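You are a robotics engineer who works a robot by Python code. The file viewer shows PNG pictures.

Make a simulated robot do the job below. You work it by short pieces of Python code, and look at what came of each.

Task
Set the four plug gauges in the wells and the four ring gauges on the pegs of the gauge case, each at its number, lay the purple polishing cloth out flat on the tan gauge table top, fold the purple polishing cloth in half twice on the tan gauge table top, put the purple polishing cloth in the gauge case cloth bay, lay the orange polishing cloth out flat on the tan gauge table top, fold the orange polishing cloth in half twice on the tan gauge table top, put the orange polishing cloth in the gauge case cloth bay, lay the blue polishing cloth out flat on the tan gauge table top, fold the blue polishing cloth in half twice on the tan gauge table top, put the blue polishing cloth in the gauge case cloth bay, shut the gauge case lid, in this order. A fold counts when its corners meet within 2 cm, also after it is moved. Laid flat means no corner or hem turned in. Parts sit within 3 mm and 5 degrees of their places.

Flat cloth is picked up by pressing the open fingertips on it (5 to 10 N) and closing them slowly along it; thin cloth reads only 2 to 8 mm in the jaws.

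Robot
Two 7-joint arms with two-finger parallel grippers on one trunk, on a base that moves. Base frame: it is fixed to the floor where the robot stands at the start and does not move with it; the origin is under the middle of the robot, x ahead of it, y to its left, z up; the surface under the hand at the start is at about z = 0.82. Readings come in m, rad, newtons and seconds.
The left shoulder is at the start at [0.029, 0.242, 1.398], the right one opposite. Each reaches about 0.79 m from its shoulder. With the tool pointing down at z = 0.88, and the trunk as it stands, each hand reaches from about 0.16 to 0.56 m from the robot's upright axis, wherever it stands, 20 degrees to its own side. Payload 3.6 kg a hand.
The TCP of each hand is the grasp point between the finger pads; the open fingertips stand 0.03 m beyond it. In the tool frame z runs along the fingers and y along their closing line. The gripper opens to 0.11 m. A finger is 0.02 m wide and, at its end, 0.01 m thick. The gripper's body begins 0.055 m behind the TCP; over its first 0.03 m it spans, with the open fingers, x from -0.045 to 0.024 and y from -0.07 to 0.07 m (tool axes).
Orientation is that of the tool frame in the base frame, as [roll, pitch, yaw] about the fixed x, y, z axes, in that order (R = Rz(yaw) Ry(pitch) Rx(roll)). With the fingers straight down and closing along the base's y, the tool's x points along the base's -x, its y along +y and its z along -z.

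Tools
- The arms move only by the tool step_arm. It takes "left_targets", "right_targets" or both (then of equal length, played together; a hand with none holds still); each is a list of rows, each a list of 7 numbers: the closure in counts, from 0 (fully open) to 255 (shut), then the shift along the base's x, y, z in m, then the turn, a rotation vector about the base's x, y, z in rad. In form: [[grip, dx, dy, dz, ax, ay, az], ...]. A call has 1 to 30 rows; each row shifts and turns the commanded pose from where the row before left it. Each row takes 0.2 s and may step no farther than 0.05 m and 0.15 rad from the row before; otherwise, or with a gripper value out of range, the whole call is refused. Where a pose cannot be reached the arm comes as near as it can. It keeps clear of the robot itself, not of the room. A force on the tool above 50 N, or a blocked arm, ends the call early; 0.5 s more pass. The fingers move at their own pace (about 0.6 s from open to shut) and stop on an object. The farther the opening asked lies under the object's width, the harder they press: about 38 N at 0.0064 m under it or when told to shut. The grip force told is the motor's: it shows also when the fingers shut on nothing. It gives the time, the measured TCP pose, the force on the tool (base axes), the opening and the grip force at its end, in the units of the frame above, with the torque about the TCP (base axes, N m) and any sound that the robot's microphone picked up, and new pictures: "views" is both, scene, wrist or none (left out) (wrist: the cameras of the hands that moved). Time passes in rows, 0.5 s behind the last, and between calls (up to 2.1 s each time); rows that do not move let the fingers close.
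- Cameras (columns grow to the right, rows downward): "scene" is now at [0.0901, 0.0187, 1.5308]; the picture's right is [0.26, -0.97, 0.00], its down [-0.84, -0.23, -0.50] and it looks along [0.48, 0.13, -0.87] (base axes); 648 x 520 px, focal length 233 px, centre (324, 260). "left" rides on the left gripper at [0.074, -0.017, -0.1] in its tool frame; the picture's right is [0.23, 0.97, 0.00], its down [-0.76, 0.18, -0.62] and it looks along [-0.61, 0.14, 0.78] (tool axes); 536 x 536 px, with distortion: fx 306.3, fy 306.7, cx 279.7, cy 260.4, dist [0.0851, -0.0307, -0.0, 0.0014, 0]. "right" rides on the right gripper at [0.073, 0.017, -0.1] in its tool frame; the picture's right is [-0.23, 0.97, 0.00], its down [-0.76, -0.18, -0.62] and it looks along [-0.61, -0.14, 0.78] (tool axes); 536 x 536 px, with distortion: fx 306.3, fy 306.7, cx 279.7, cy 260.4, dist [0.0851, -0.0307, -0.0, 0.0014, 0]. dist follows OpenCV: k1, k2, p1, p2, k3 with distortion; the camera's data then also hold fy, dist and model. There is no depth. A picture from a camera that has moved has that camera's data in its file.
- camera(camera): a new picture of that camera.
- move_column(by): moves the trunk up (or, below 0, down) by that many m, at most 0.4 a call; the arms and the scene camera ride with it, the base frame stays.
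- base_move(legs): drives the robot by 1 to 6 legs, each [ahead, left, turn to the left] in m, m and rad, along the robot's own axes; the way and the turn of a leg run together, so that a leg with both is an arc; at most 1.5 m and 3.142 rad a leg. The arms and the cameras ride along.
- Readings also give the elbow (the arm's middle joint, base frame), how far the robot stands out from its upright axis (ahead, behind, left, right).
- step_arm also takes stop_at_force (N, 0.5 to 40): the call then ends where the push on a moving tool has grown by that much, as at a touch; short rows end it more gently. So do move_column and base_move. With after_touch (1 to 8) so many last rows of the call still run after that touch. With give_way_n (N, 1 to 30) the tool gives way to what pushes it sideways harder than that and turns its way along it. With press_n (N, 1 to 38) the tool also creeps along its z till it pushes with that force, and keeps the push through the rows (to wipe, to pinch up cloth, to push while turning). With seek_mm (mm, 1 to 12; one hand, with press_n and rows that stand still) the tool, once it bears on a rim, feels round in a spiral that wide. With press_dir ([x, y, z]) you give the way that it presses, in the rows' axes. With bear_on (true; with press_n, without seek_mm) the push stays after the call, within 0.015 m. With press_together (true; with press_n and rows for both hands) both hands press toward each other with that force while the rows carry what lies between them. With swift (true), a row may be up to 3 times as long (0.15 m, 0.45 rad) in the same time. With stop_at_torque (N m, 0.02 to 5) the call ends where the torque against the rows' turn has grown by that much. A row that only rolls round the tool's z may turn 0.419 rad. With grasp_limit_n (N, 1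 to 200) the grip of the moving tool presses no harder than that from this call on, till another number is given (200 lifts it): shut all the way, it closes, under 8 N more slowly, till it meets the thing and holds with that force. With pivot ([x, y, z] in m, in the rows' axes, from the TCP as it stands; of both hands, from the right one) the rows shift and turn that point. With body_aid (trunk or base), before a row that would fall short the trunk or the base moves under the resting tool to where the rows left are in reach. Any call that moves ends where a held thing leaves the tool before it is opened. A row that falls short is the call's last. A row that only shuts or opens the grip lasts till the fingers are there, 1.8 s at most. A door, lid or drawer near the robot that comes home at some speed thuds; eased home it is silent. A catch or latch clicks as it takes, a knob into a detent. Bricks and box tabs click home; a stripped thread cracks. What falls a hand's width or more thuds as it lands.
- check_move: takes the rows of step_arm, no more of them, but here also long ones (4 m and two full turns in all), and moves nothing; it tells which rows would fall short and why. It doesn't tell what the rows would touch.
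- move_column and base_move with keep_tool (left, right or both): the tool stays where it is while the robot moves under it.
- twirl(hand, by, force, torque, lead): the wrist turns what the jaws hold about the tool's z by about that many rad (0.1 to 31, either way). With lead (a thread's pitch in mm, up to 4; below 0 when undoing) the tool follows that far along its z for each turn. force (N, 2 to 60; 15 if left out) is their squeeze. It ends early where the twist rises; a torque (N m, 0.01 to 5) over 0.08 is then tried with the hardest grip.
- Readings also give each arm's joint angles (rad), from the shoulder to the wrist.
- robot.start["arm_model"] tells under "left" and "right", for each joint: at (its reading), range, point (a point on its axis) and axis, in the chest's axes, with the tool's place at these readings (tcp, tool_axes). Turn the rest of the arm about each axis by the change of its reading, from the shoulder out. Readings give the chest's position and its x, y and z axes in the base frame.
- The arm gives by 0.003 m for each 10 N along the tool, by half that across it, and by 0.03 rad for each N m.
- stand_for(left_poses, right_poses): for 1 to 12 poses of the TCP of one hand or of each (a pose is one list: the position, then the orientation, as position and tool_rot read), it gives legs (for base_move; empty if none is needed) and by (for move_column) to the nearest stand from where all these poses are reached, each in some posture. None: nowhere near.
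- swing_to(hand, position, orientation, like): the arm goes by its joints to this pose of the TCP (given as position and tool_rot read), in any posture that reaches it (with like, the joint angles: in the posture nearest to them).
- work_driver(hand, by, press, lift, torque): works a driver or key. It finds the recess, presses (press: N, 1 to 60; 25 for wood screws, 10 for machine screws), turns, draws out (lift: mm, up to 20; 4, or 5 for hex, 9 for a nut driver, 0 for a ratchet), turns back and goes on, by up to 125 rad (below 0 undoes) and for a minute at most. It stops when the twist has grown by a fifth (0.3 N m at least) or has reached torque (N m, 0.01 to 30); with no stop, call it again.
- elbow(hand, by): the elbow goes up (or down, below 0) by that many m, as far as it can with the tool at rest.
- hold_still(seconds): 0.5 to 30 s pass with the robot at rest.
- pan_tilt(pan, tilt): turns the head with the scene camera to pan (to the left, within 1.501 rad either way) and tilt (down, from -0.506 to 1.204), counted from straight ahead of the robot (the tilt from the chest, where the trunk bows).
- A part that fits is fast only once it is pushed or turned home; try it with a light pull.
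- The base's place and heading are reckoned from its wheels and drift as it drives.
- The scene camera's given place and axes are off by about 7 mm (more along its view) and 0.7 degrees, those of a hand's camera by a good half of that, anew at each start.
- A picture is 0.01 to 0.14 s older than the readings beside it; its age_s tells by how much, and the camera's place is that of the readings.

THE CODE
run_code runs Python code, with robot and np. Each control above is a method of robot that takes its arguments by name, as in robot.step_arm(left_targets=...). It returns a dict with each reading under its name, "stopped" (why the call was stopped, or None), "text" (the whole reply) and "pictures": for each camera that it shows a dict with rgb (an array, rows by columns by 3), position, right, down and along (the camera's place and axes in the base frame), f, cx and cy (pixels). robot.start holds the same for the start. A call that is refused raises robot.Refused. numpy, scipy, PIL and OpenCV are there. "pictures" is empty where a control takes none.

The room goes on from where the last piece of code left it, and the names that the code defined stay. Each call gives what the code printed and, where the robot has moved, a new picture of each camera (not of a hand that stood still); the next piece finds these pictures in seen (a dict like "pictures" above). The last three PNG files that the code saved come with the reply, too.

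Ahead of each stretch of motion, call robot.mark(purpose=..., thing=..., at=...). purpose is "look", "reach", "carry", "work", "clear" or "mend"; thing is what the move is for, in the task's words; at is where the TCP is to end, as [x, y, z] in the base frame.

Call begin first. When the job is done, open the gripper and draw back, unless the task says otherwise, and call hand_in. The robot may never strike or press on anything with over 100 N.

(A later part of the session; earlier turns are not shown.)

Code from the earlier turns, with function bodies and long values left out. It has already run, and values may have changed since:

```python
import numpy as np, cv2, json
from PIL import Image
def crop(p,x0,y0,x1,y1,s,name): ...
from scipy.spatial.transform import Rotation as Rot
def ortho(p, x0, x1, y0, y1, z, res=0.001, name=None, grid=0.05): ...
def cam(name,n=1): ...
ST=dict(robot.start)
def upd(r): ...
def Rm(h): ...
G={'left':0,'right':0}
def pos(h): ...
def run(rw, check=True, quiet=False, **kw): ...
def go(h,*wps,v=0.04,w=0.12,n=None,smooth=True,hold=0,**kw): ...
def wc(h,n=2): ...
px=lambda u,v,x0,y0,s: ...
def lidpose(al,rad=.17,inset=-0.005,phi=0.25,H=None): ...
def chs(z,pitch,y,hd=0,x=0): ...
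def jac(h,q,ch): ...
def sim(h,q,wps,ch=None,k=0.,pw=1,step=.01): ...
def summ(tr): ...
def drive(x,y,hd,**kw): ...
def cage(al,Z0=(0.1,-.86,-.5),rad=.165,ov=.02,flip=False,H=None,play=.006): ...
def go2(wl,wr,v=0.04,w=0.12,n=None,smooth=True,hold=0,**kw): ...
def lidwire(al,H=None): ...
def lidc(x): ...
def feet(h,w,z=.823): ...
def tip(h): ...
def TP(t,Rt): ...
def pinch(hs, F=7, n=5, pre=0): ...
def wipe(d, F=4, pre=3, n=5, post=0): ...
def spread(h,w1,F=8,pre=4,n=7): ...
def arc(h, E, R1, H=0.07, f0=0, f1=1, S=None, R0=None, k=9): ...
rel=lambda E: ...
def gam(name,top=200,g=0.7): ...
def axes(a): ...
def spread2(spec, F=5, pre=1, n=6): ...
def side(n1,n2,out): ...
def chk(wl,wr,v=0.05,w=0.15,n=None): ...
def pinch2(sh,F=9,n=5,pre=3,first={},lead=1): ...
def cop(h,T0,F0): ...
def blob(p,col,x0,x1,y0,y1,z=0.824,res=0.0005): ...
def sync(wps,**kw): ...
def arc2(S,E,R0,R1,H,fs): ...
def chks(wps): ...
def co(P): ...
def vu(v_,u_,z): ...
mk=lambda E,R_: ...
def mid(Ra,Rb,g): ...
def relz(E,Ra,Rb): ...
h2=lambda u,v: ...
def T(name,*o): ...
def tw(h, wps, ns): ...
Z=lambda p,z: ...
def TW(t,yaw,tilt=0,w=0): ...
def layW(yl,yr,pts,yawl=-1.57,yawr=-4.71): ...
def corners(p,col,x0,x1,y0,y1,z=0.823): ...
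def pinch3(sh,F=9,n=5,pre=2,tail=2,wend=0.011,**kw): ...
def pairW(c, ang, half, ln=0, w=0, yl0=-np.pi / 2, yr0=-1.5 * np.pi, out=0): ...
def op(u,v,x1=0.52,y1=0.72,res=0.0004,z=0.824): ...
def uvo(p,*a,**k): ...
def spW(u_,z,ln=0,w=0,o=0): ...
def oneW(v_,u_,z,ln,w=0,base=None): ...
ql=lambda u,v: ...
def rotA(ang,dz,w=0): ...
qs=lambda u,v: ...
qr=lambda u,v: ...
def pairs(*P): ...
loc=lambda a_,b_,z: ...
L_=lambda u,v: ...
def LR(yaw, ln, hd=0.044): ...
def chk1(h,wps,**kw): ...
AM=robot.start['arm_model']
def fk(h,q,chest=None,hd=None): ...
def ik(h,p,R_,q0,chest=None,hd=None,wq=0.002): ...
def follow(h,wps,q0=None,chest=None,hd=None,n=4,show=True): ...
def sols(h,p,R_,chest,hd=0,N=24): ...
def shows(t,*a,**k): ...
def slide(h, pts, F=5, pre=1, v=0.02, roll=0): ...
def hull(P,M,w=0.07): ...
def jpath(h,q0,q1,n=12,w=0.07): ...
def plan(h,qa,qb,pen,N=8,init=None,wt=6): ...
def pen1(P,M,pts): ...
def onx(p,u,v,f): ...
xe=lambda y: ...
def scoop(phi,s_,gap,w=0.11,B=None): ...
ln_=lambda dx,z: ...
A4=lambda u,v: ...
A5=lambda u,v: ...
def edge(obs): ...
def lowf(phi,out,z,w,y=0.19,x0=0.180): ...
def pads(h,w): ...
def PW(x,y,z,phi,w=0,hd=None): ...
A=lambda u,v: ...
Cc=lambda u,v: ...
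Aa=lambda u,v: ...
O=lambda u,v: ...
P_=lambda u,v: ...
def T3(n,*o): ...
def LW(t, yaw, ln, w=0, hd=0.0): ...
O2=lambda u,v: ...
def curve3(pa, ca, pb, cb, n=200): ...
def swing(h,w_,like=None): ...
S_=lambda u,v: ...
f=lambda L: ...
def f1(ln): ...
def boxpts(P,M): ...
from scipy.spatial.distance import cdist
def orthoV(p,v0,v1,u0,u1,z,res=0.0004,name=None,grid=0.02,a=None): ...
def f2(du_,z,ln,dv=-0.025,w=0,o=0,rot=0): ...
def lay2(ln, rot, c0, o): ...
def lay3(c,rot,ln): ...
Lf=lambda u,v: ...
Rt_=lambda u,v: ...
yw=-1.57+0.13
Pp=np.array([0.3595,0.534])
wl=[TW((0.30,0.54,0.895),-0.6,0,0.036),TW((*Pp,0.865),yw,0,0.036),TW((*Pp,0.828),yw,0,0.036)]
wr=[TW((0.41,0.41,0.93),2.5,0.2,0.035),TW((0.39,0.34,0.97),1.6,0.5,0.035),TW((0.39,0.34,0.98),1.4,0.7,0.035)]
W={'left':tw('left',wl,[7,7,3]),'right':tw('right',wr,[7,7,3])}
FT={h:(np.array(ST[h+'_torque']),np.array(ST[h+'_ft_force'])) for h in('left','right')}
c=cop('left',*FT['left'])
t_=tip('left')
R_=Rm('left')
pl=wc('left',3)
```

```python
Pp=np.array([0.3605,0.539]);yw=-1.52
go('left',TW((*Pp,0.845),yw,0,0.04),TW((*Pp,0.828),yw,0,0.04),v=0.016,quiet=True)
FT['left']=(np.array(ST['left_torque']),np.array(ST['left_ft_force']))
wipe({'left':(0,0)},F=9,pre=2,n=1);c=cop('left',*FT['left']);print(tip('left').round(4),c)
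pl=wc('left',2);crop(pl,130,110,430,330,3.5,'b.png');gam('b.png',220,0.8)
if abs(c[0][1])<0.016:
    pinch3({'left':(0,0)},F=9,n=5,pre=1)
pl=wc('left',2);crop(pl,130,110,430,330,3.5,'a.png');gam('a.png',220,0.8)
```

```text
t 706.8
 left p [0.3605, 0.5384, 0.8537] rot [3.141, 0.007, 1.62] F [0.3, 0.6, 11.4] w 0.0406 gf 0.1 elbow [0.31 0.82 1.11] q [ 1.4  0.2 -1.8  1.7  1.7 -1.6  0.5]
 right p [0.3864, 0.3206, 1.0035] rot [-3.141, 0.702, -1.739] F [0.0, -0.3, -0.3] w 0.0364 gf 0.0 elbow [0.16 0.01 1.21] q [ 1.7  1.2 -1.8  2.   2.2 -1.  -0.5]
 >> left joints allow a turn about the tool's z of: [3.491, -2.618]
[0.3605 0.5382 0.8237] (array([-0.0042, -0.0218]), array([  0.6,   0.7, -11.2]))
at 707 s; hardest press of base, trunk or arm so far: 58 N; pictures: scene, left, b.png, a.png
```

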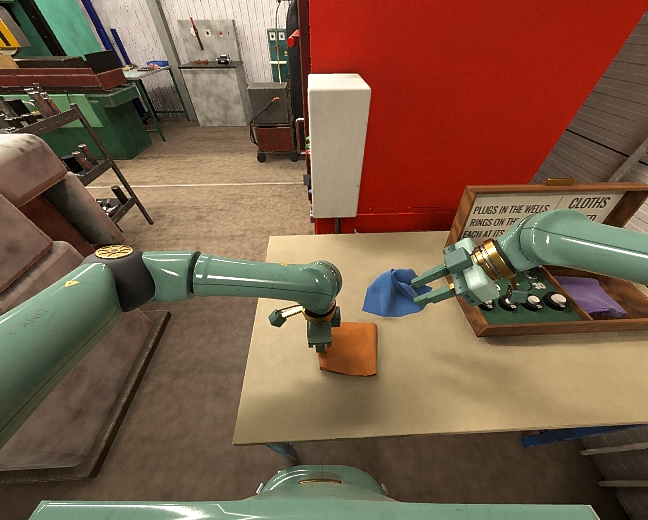

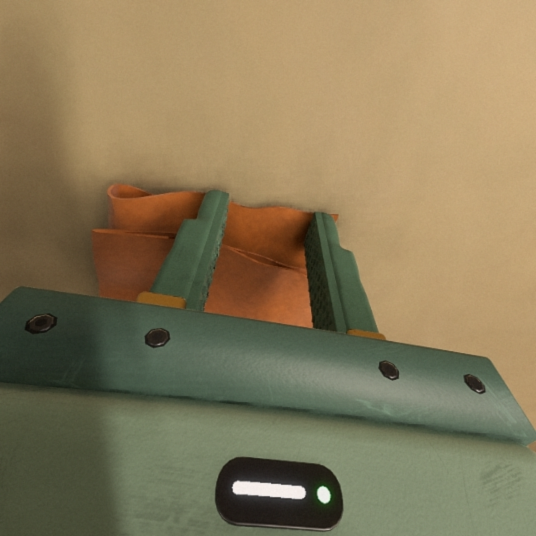

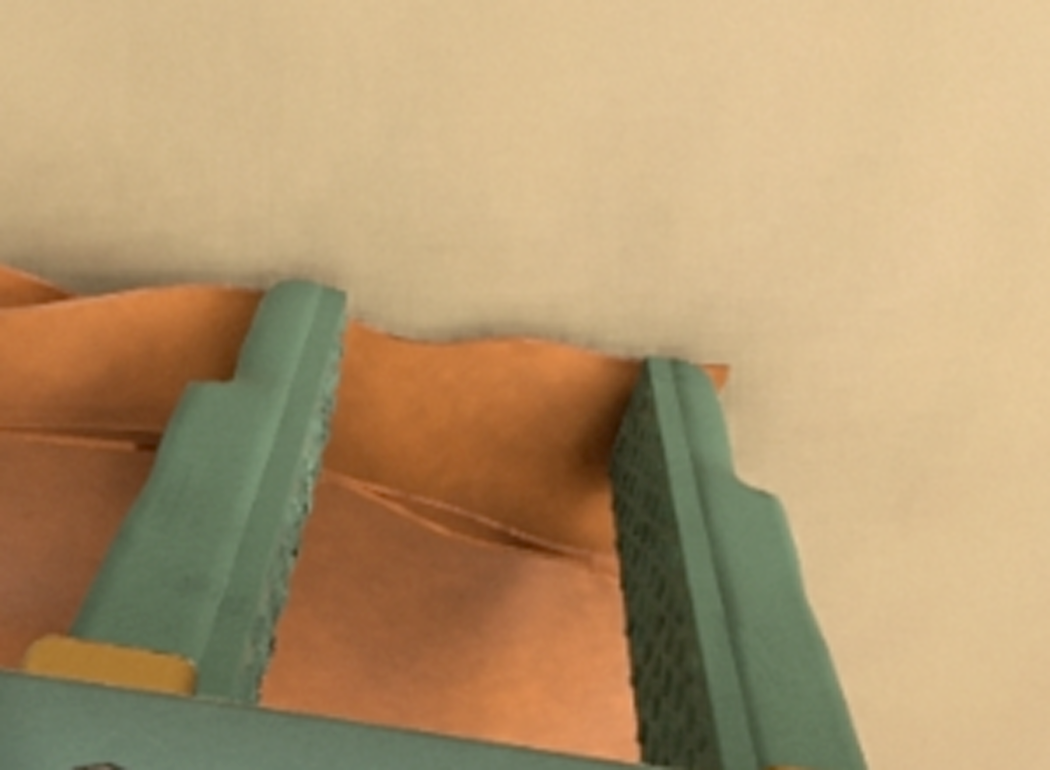

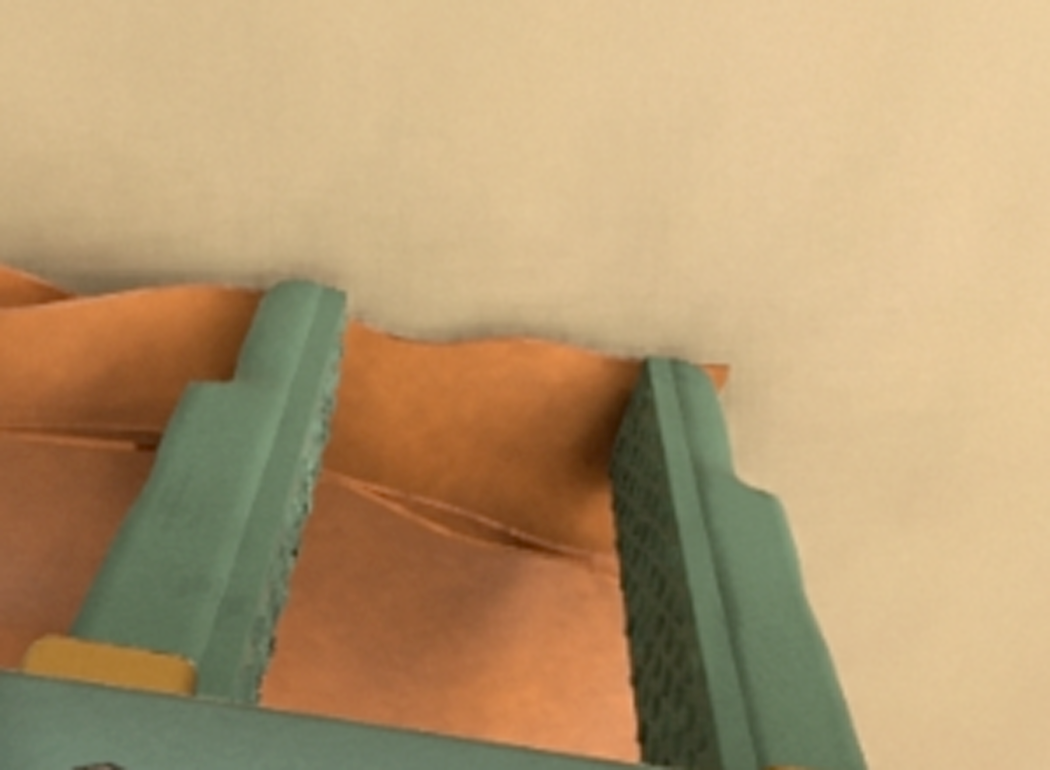

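```python
S=cam('scene',3);L=wc('left');R=wc('right')
Image.fromarray(S['rgb']).resize((1296,1040),Image.BICUBIC).save('s.png')
crop(L,0,0,536,536,1.6,'l.png');crop(R,0,0,536,536,1.6,'r.png');side('l.png','r.png','lr.png')
print(tip('left'),tip('right'))
print({k:v for k,v in ST.items() if 'left' in k})
```

```text
[0.3605 0.5382 0.8237] [0.3897 0.3397 0.9806]
{'left_position': [0.3605, 0.5384, 0.8537], 'left_tool_rot': [3.141, 0.007, 1.62], 'left_ft_force': [0.3, 0.6, 11.4], 'left_torque': [-0.04, 0.17, -0.01], 'left_width': 0.0406, 'left_finger_force': 0.1, 'left_joint angles': [1.393, 0.234, -1.752, 1.67, 1.728, -1.614, 0.457], 'left_elbow': [0.313, 0.8169, 1.1141], 'trunk travel left (down, up)': [-0.327, 0.436], "left joints allow a turn about the tool's z of": [3.491, -2.618], 'left_mean force': [-0.2, -0.1, 3.8], 'stopped in row 10 (left hand)': "the force on the tool changed by as much as was asked; the commanded pose now lies on the row's line, as far along as the tool got", 'stopped in row 9 (left hand)': "the force on the tool changed by as much as was asked; the commanded pose now lies on the row's line, as far along as the tool got", 'stopped in row 8 (left hand)': "the force on the tool changed by as much as was asked; the commanded pose now lies on the row's line, as far along as the tool got", 'stopped in row 3 (left hand)': "the force on the tool changed by as much as was asked; the commanded pose now lies on the row's line, as far along as the tool got", 'stopped in row 11 (left hand)': "the force on the tool changed by as much as was asked; the commanded pose now lies on the row's line, as far along as the tool got"}
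at 707 s; hardest press of base, trunk or arm so far: 58 N; pictures: s.png, lr.png
```

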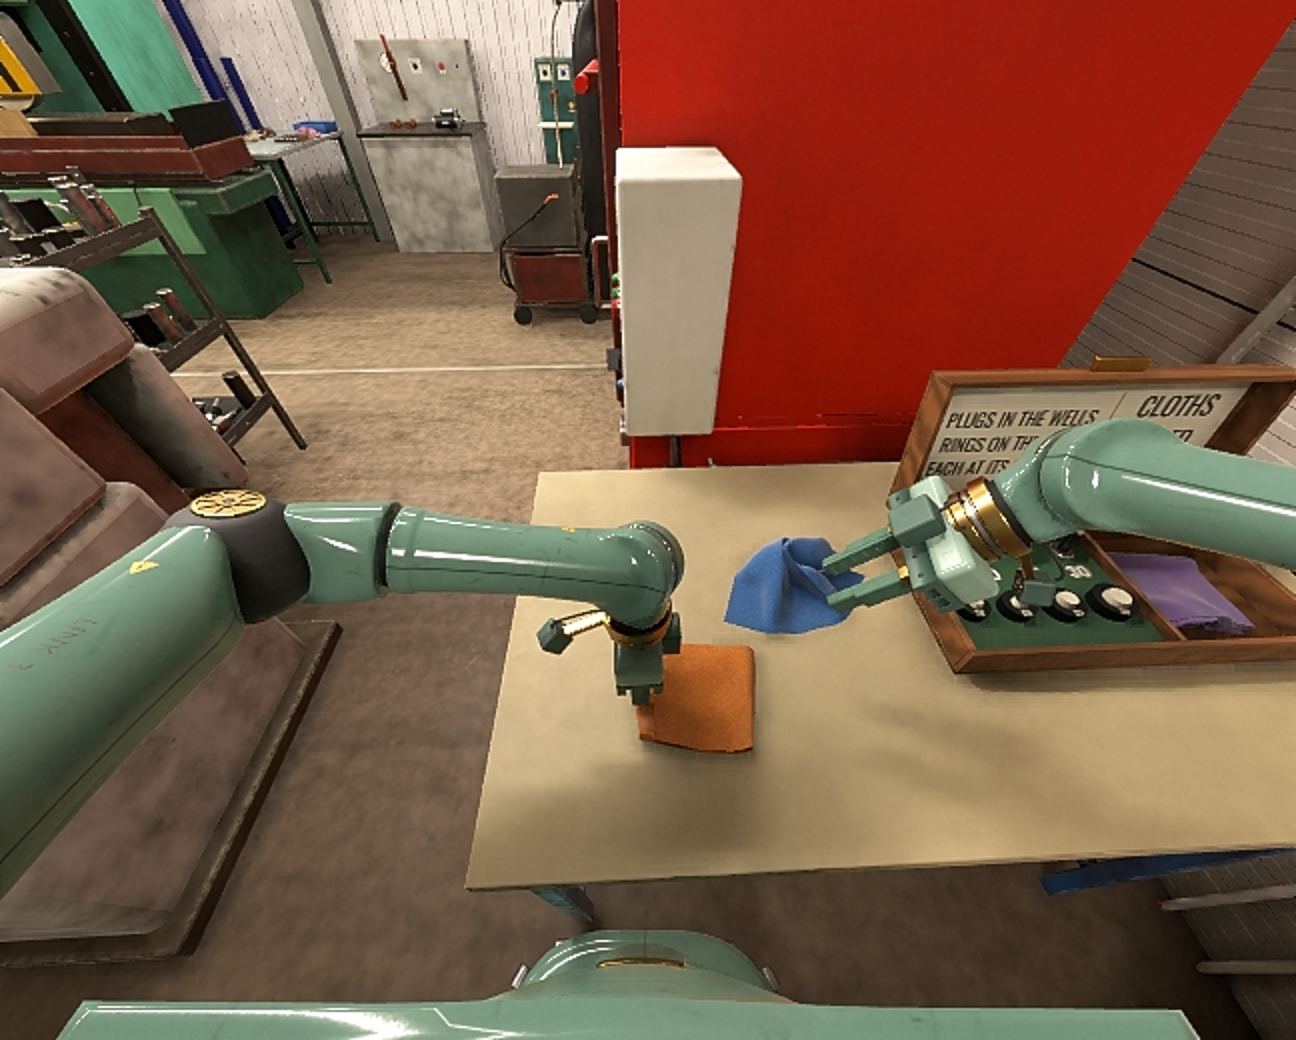

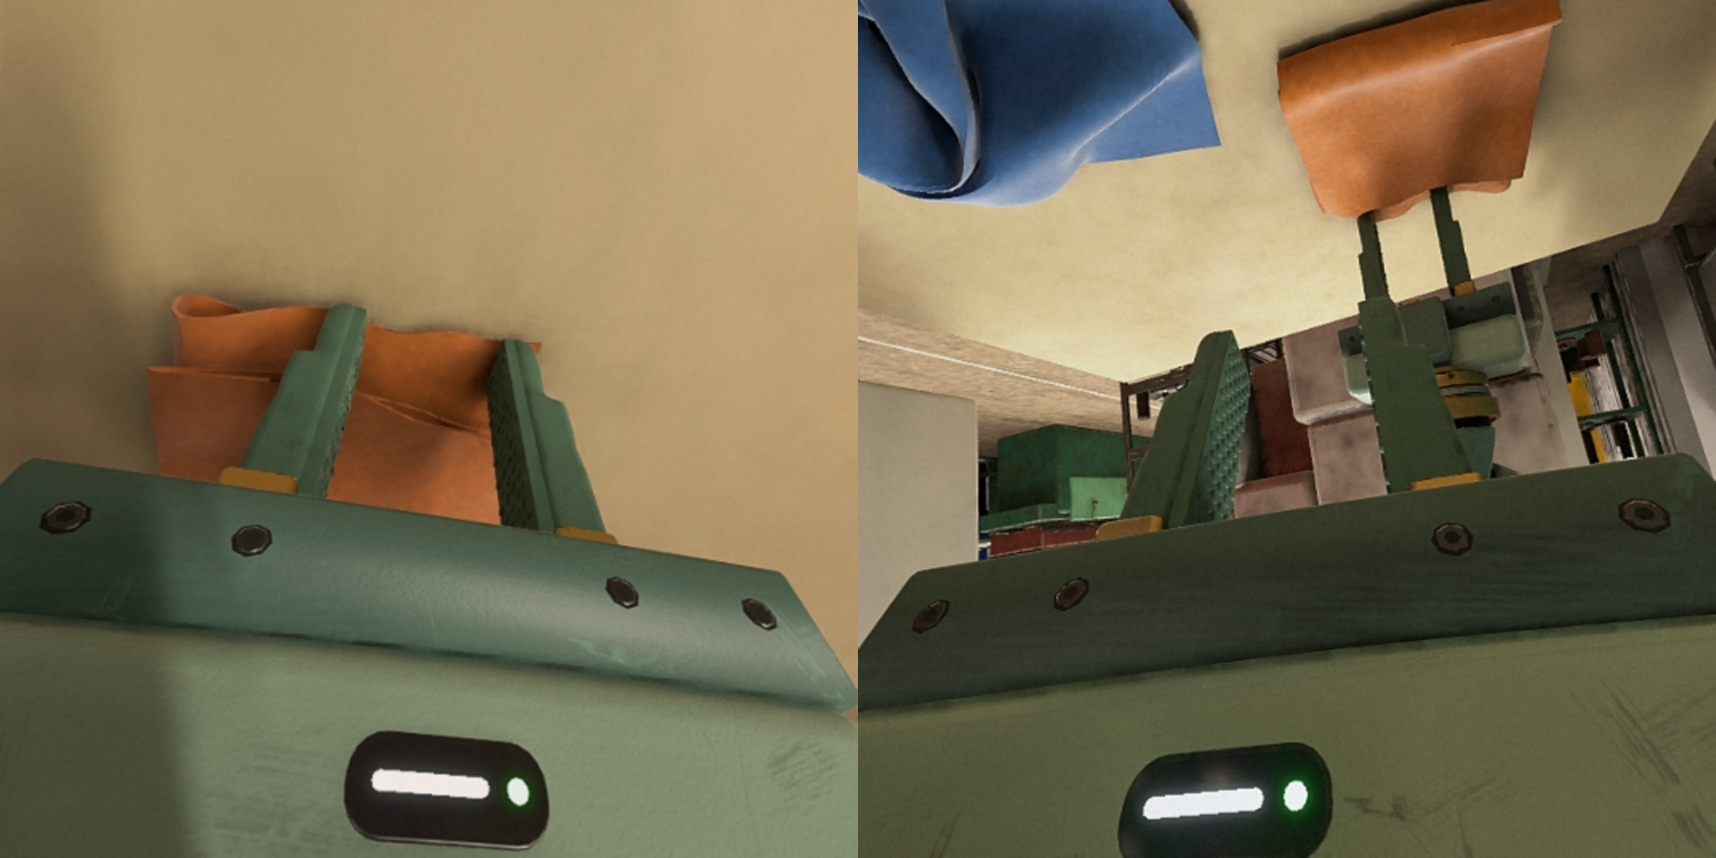

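```python
crop(L,80,160,380,330,4,'l.png')
```

```text
at 707 s; hardest press of base, trunk or arm so far: 58 N; pictures: l.png
```

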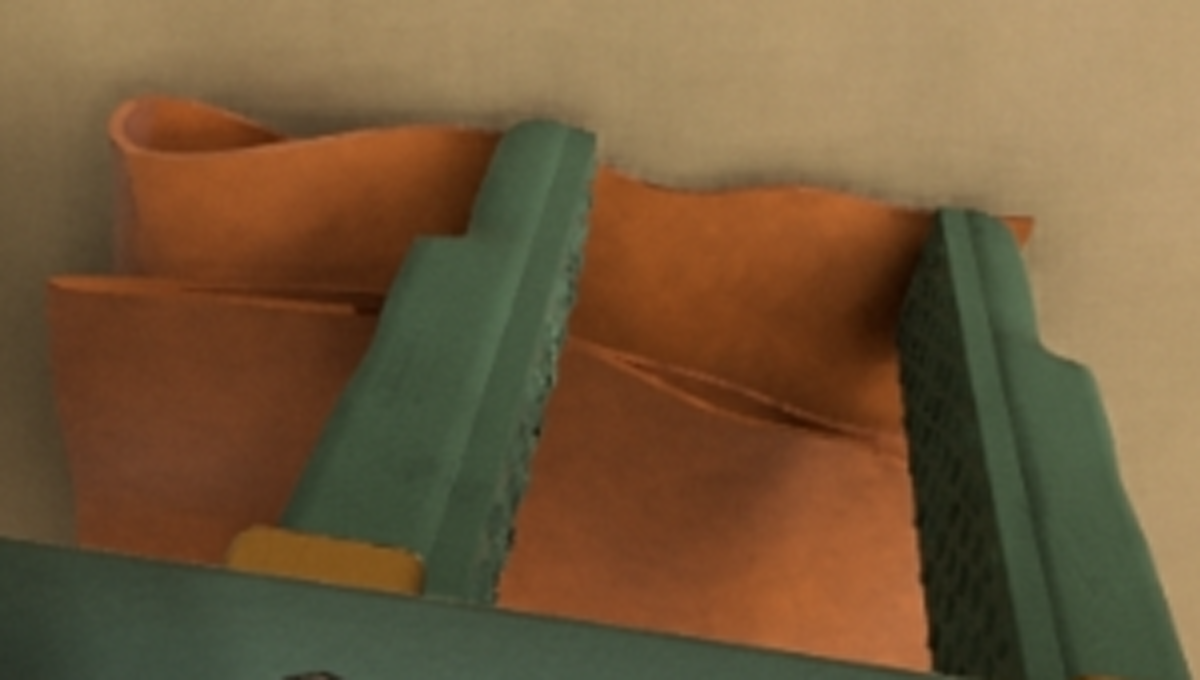

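```python
robot.mark(purpose='mend',thing='orange polishing cloth',at=pos('left').round(3).tolist())
rv=Rm('left').apply([0.012,0,0])
r=run({'left':[[G['left'],0,0,0,*map(float,rv)]]+[[G['left'],0,0,0,0,0,0]]*3},press_n=9)
print(cop('left',*FT['left']),tip('left'))
```

```text
t 707.9
 left p [0.3608, 0.5383, 0.8537] rot [-3.131, 0.005, 1.62] F [0.5, 2.0, 10.6] w 0.0406 gf 0.4 elbow [0.31 0.82 1.11] q [ 1.4  0.2 -1.8  1.7  1.7 -1.6  0.4]
 right p [0.3865, 0.3209, 1.0037] rot [3.141, 0.7, -1.738] F [-0.2, -0.1, -0.3] w 0.0364 gf 0.1 elbow [0.16 0.01 1.21] q [ 1.7  1.2 -1.8  2.   2.2 -1.  -0.5]
 >> left joints allow a turn about the tool's z of: [3.491, -2.618]
(array([-0.0093,  0.0107]), array([  2. ,   0.9, -10.4])) [0.3605 0.5381 0.8237]
at 708 s; hardest press of base, trunk or arm so far: 58 N; pictures: scene
```

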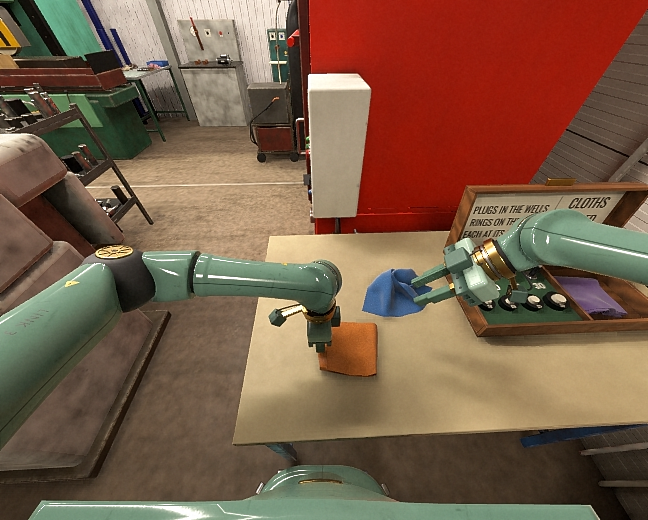

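```python
r=pinch3({'left':(0,0)},F=9,n=5,pre=1)
L=wc('left');crop(L,80,140,380,330,4,'l.png');print(tip('left'))
```

```text
t 714.6
 left p [0.3608, 0.5385, 0.8536] rot [-3.131, 0.01, 1.616] F [0.8, 0.3, 10.9] w 0.0029 gf 12.7 elbow [0.31 0.82 1.11] q [ 1.4  0.2 -1.7  1.7  1.7 -1.6  0.4]
 right p [0.3867, 0.3206, 1.0036] rot [3.141, 0.702, -1.739] F [-0.3, -0.3, -0.3] w 0.0364 gf 0.0 elbow [0.16 0.01 1.21] q [ 1.7  1.2 -1.8  2.   2.2 -1.  -0.5]
 >> left joints allow a turn about the tool's z of: [3.491, -2.618]
[0.3605 0.5382 0.8236]
at 715 s; hardest press of base, trunk or arm so far: 58 N; pictures: scene, left, l.png
```

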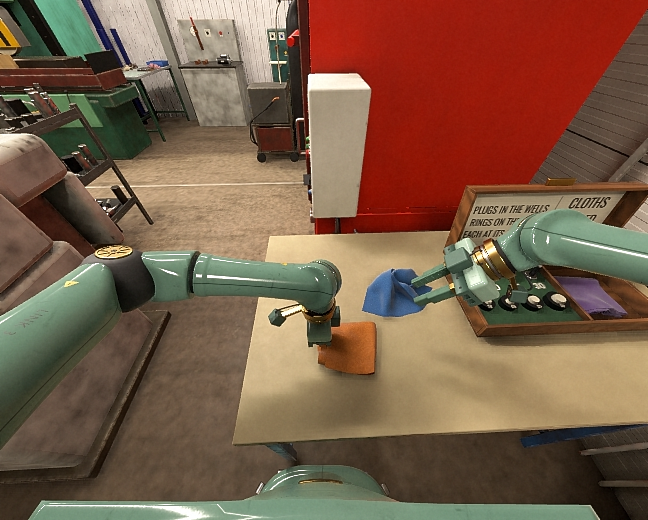

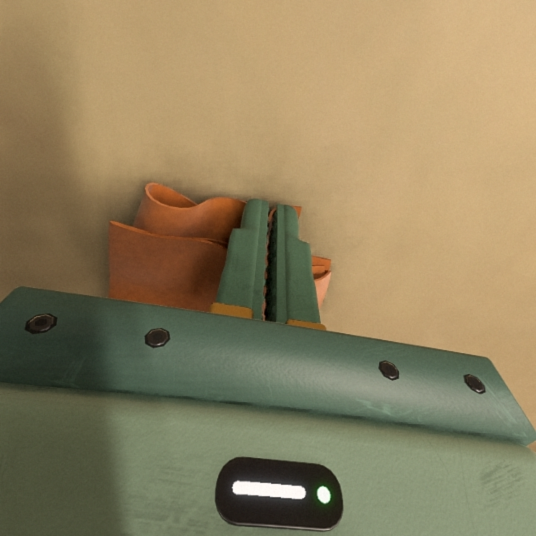

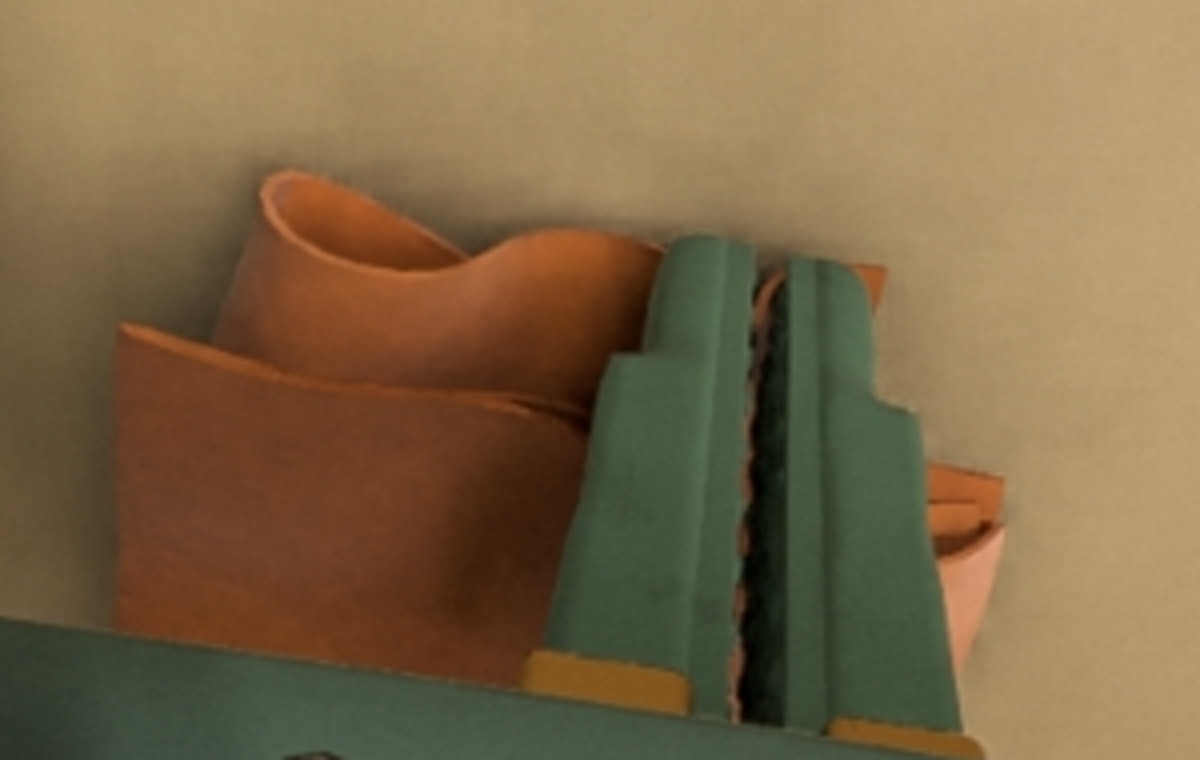

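```python
wl=[TW((0.363,0.545,0.875),-1.5,0,0),TW((0.385,0.565,1.03),-0.95,0,0),TW((0.41,0.58,1.19),0.0,0,0)]
print(chk1('left',wl)[:300]);follow('left',wl)
print(ST['chest position'],ST['robot x, y, heading'])
```

```text
every row is in reach
    [ 1.46  0.27 -1.67  1.75  1.85 -1.74  0.55] 0.0 elbow [0.32 0.83 1.14]
    [ 1.85  0.33 -1.63  1.78  2.3  -1.85  1.08] 0.0 elbow [0.32 0.85 1.26]
    [ 2.18  0.3  -1.59  1.5   2.76 -2.14  1.96] 0.0003 elbow [0.29 0.84 1.35]
[-0.0018, 0.5307, 1.2134] [-0.0463, 0.5289, -0.003]
at 715 s; hardest press of base, trunk or arm so far: 58 N; pictures: scene
```

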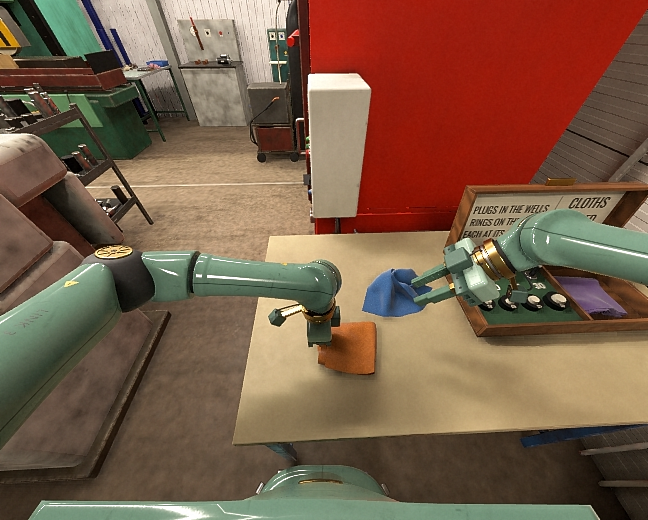

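```python
print(np.array(AM['left']['range']).round(2).T)
wl=[TW((0.363,0.545,0.875),-1.5,0,0),TW((0.385,0.565,1.03),-0.95,0,0),TW((0.41,0.58,1.19),-0.1,0.1,0)]
robot.mark(purpose='mend',thing='orange polishing cloth',at=wl[-1][0].round(3).tolist())
r=go('left',*wl,v=0.025,w=0.1,hold=4)
S=cam('scene',3);L=wc('left');R=wc('right')
crop(S,220,150,460,400,4,'s.png')
crop(L,0,0,536,536,1.6,'l.png');crop(R,0,0,536,536,1.6,'r.png');side('l.png','r.png','lr.png')
```

```text
[[-1.15 -0.4  -2.57  0.03 -2.86 -2.86 -3.  ]
 [ 2.97  2.57  2.57  2.51  2.86  2.86  3.  ]]
t 719.3
 left p [0.4067, 0.5803, 1.2159] rot [3.141, 0.091, 3.044] F [-0.3, -0.3, -0.7] w 0.0026 gf 12.6 elbow [0.26 0.84 1.39] q [ 2.4  0.3 -1.8  1.6  2.7 -1.8  1.7]
 right p [0.387, 0.3207, 1.0034] rot [-3.141, 0.7, -1.738] F [0.0, -0.2, -0.2] w 0.0364 gf 0.0 elbow [0.16 0.01 1.21] q [ 1.7  1.2 -1.8  2.   2.2 -1.  -0.5]
 >> left joints allow a turn about the tool's z of: [5.411, -1.571]
at 720 s; hardest press of base, trunk or arm so far: 58 N; pictures: scene, left, s.png, lr.png
```

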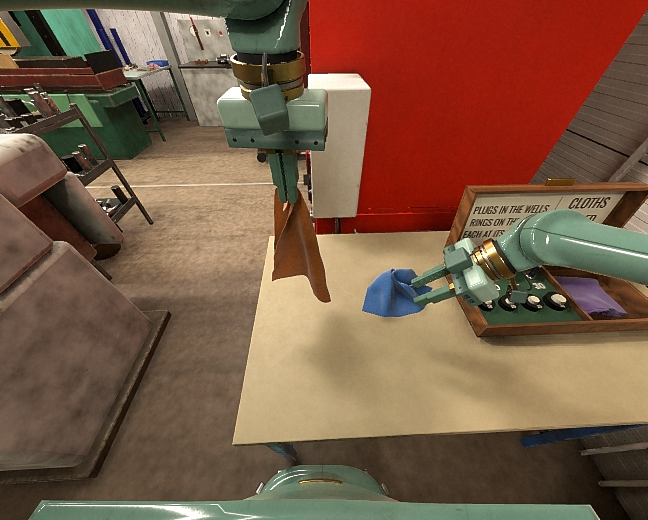

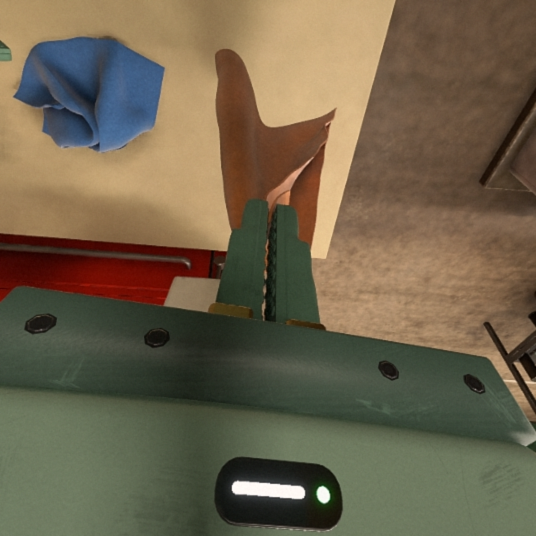

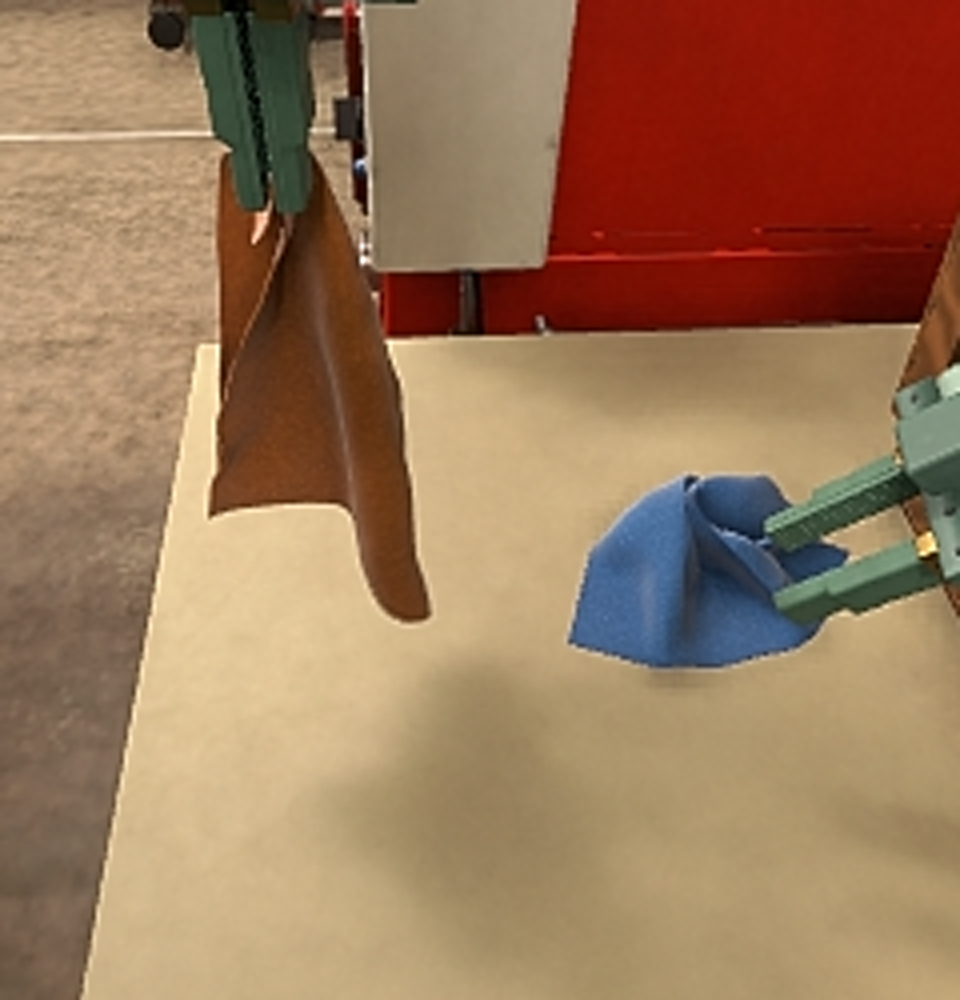

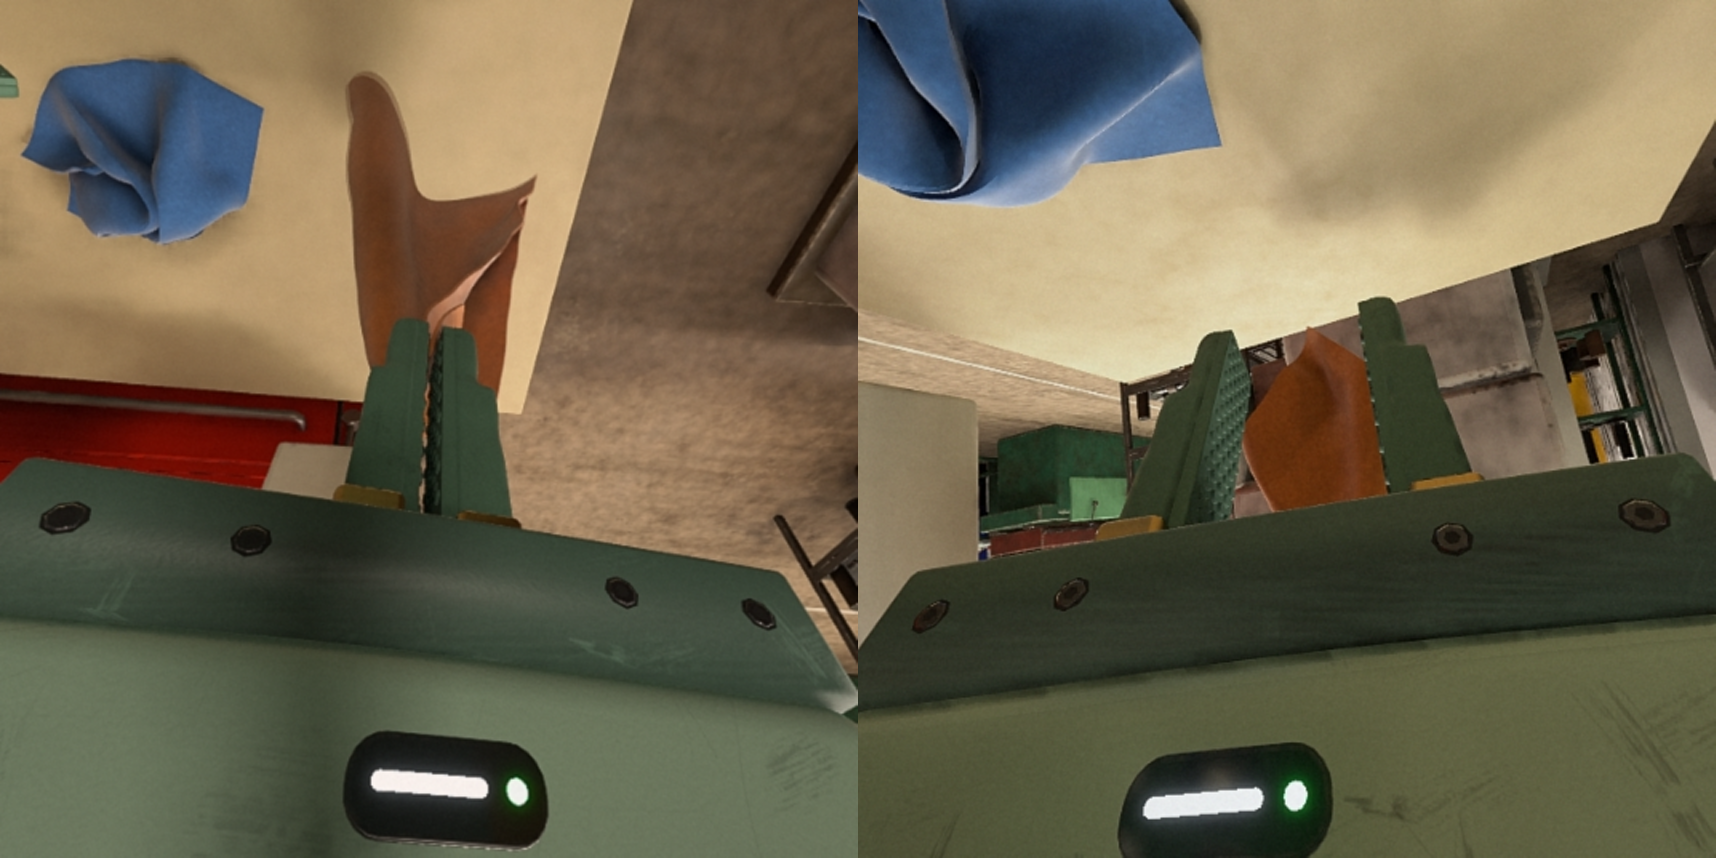

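```python
upd(robot.hold_still(seconds=1.5))
S=cam('scene',3);L=wc('left',1);R=wc('right',1)
crop(S,250,170,350,320,7,'s.png');gam('s.png',200,0.75)
crop(L,190,30,370,260,5,'l.png');gam('l.png',200,0.75)
crop(R,220,170,380,330,6,'r.png');gam('r.png',200,0.75)
```

```text
at 722 s; hardest press of base, trunk or arm so far: 58 N; pictures: scene, s.png, l.png, r.png
```

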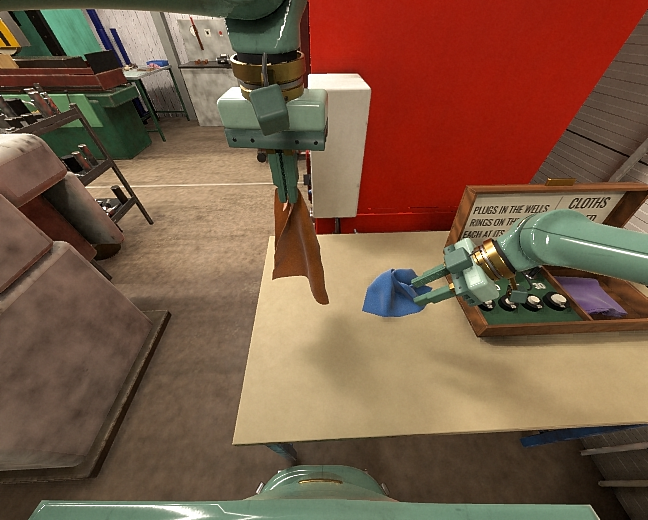

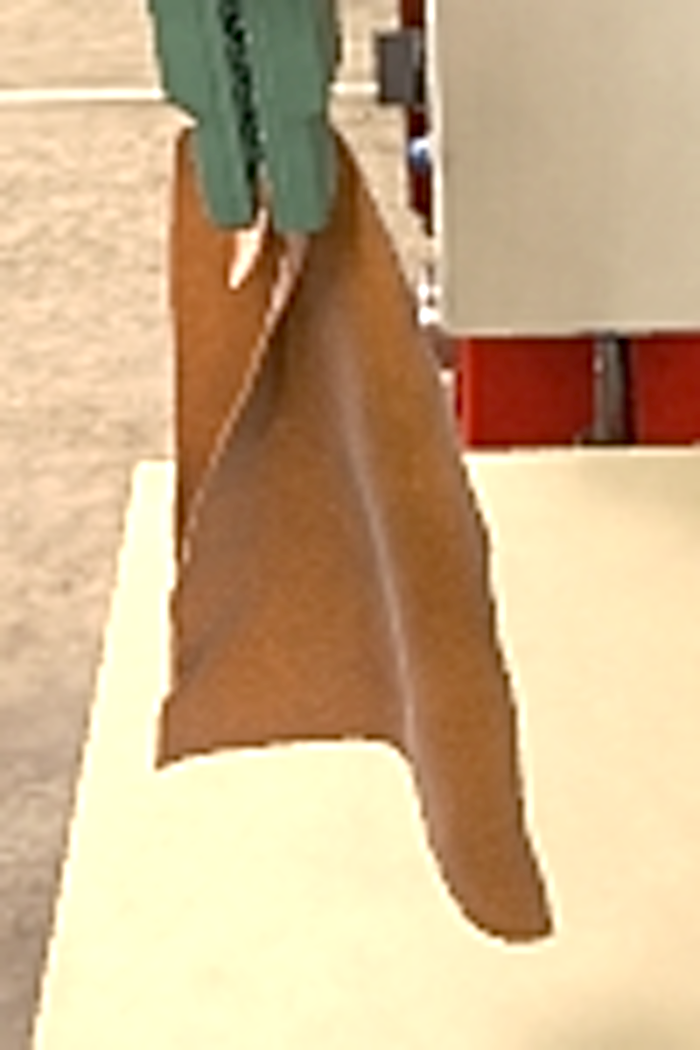

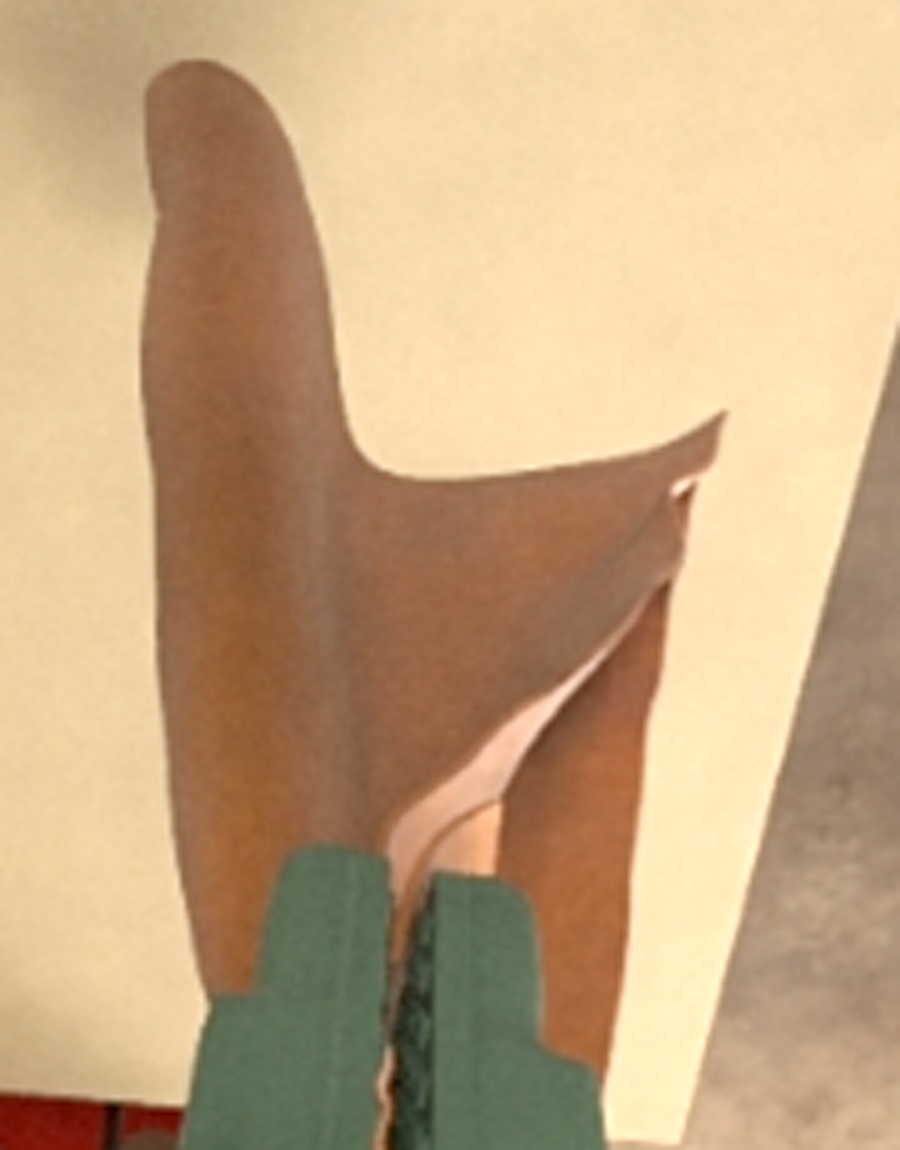

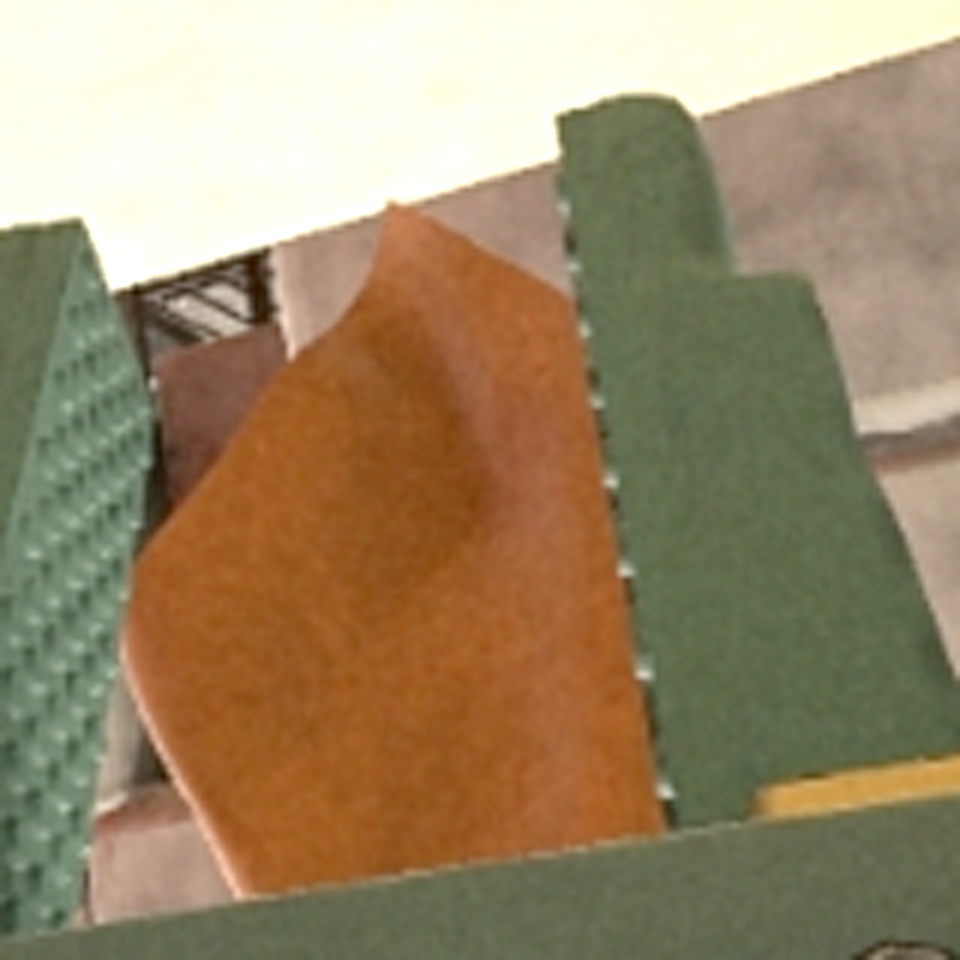

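```python
C1=T3('corner',(S,*px(157,770,250,170,7)),(L,*px(728,410,190,30,5)))
H1=T3('lower hem bend',(S,*px(405,748,250,170,7)),(L,*px(370,468,190,30,5)))
H2=T3('lobe',(S,*px(515,941,250,170,7)),(L,*px(200,60,190,30,5)))
H3=T3('kink',(S,*px(172,695,250,170,7)),(L,*px(712,468,190,30,5)))
H4=T3('hem up',(S,*px(172,598,250,170,7)),(L,*px(678,572,190,30,5)))
print(tip('left'),S['position'],L['position'])
```

```text
corner [0.4183 0.6384 0.9852] [0.0003, 0.0003]
lower hem bend [0.4482 0.568  0.9596] [0.0006, 0.0006]
lobe [0.3834 0.5307 0.9475] [0.0013, 0.0013]
kink [0.4179 0.6302 1.0191] [0.0011, 0.0011]
hem up [0.423  0.6241 1.0528] [0.0005, 0.0005]
[0.4096 0.5801 1.186 ] [0.108  0.5305 1.3638] [0.3186 0.5764 1.3093]
at 722 s; hardest press of base, trunk or arm so far: 58 N; pictures: none, as the robot has not moved
```

```python
tl0=tip('left');off=C1-tl0;hd0=np.arctan2(*(C1-H1)[[1,0]]);print(off,hd0)
for p,yw in (((0.5,0.55,1.19),1.3),((0.5,0.55,1.19),1.5),((0.52,0.58,1.19),1.6),((0.52,0.58,1.17),1.8),((0.56,0.56,1.19),1.6)):
    wl=[TW(p,yw,0.1,0)];print(p,yw,chk1('left',wl)[:120]);follow('left',wl,n=8)
    c=np.array(p)+Rot.from_euler('z',yw+0.1).apply(off);hr=hd0+yw+0.1-np.pi;d=axes(hr)[0]
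    wr=[TW(c-d*0.04+[0,0,0.015],hr,1.33,0.03),TW(c+d*0.022+[0,0,0.005],hr,1.33,0.03)]
    print('   right',c.round(3),round(hr,2),chk1('right',wr)[:120]);follow('right',wr,n=8)
```

```text
[ 0.0087  0.0584 -0.2008] 1.971568287283263
(0.5, 0.55, 1.19) 1.3 every row is in reach
    [ 2.2  -0.04 -1.84  0.86  2.82 -2.18  2.93] 0.0005 elbow [0.29 0.73 1.36]
   right [0.444 0.569 0.989] 0.23 right hand would fall short: row 1 (row 1: the arm would meet the robot's body; short by 0.003 m and 0.017 rad; another 
    [ 0.69  0.25 -1.32  2.2  -0.02 -1.82  1.67] 0.0 elbow [0.19 0.24 0.95]
    [ 0.79  0.22 -1.28  2.   -0.   -1.64  1.65] 0.0 elbow [0.22 0.25 0.97]
(0.5, 0.55, 1.19) 1.5 left hand would fall short: row 1 (row 1: joint 5, 7 at its end (1 is at the shoulder); short by 0.005 m and 0.087 rad; 
    [ 2.27 -0.03 -1.97  0.93  2.83 -2.    2.97] 0.0204 elbow [0.29 0.74 1.37]
   right [0.441 0.557 0.989] 0.43 every row is in reach
    [ 0.68  0.45 -1.25  2.31  0.01 -1.48  1.48] 0.0 elbow [0.18 0.18 0.97]
    [ 0.78  0.37 -1.24  2.08  0.03 -1.34  1.47] 0.0 elbow [0.21 0.2  0.98]
(0.52, 0.58, 1.19) 1.6 left hand would fall short: row 1 (row 1: joint 5, 7 at its end (1 is at the shoulder); short by 0.007 m and 0.122 rad; 
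    [ 2.26  0.01 -2.02  0.88  2.83 -2.01  2.97] 0.0243 elbow [0.29 0.75 1.37]
   right [0.461 0.581 0.989] 0.53 every row is in reach
    [ 0.72  0.44 -1.21  2.23  0.06 -1.29  1.36] 0.0 elbow [0.19 0.18 0.97]
    [ 0.82  0.33 -1.21  1.98  0.06 -1.16  1.35] 0.0 elbow [0.22 0.21 0.98]
(0.52, 0.58, 1.17) 1.8 left hand would fall short: row 1 (row 1: joint 5, 7 at its end (1 is at the shoulder); short by 0.016 m and 0.279 rad; 
    [ 2.32  0.03 -2.19  1.03  2.83 -1.73  2.97] 0.0491 elbow [0.28 0.76 1.38]
   right [0.462 0.569 0.969] 0.73 every row is in reach
    [ 0.63  0.58 -1.05  2.18  0.18 -0.84  1.01] 0.0 elbow [0.16 0.14 0.98]
    [ 0.73  0.42 -1.09  1.95  0.18 -0.78  0.97] 0.0 elbow [0.2  0.18 0.98]
(0.56, 0.56, 1.19) 1.6 left hand would fall short: row 1 (row 1: joint 5 at its end (1 is at the shoulder); short by 0.018 m and 0.175 rad; no 
    [ 2.06 -0.29 -1.69  0.19  2.66 -2.38  2.97] 0.0211 elbow [0.29 0.65 1.31]
   right [0.501 0.561 0.989] 0.53 every row is in reach
    [ 0.76  0.49 -1.13  2.14  0.11 -1.14  1.29] 0.0 elbow [0.2  0.17 0.99]
    [ 0.85  0.37 -1.15  1.89  0.1  -1.01  1.27] 0.0 elbow [0.23 0.2  0.99]
at 722 s; hardest press of base, trunk or arm so far: 58 N; pictures: scene
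```

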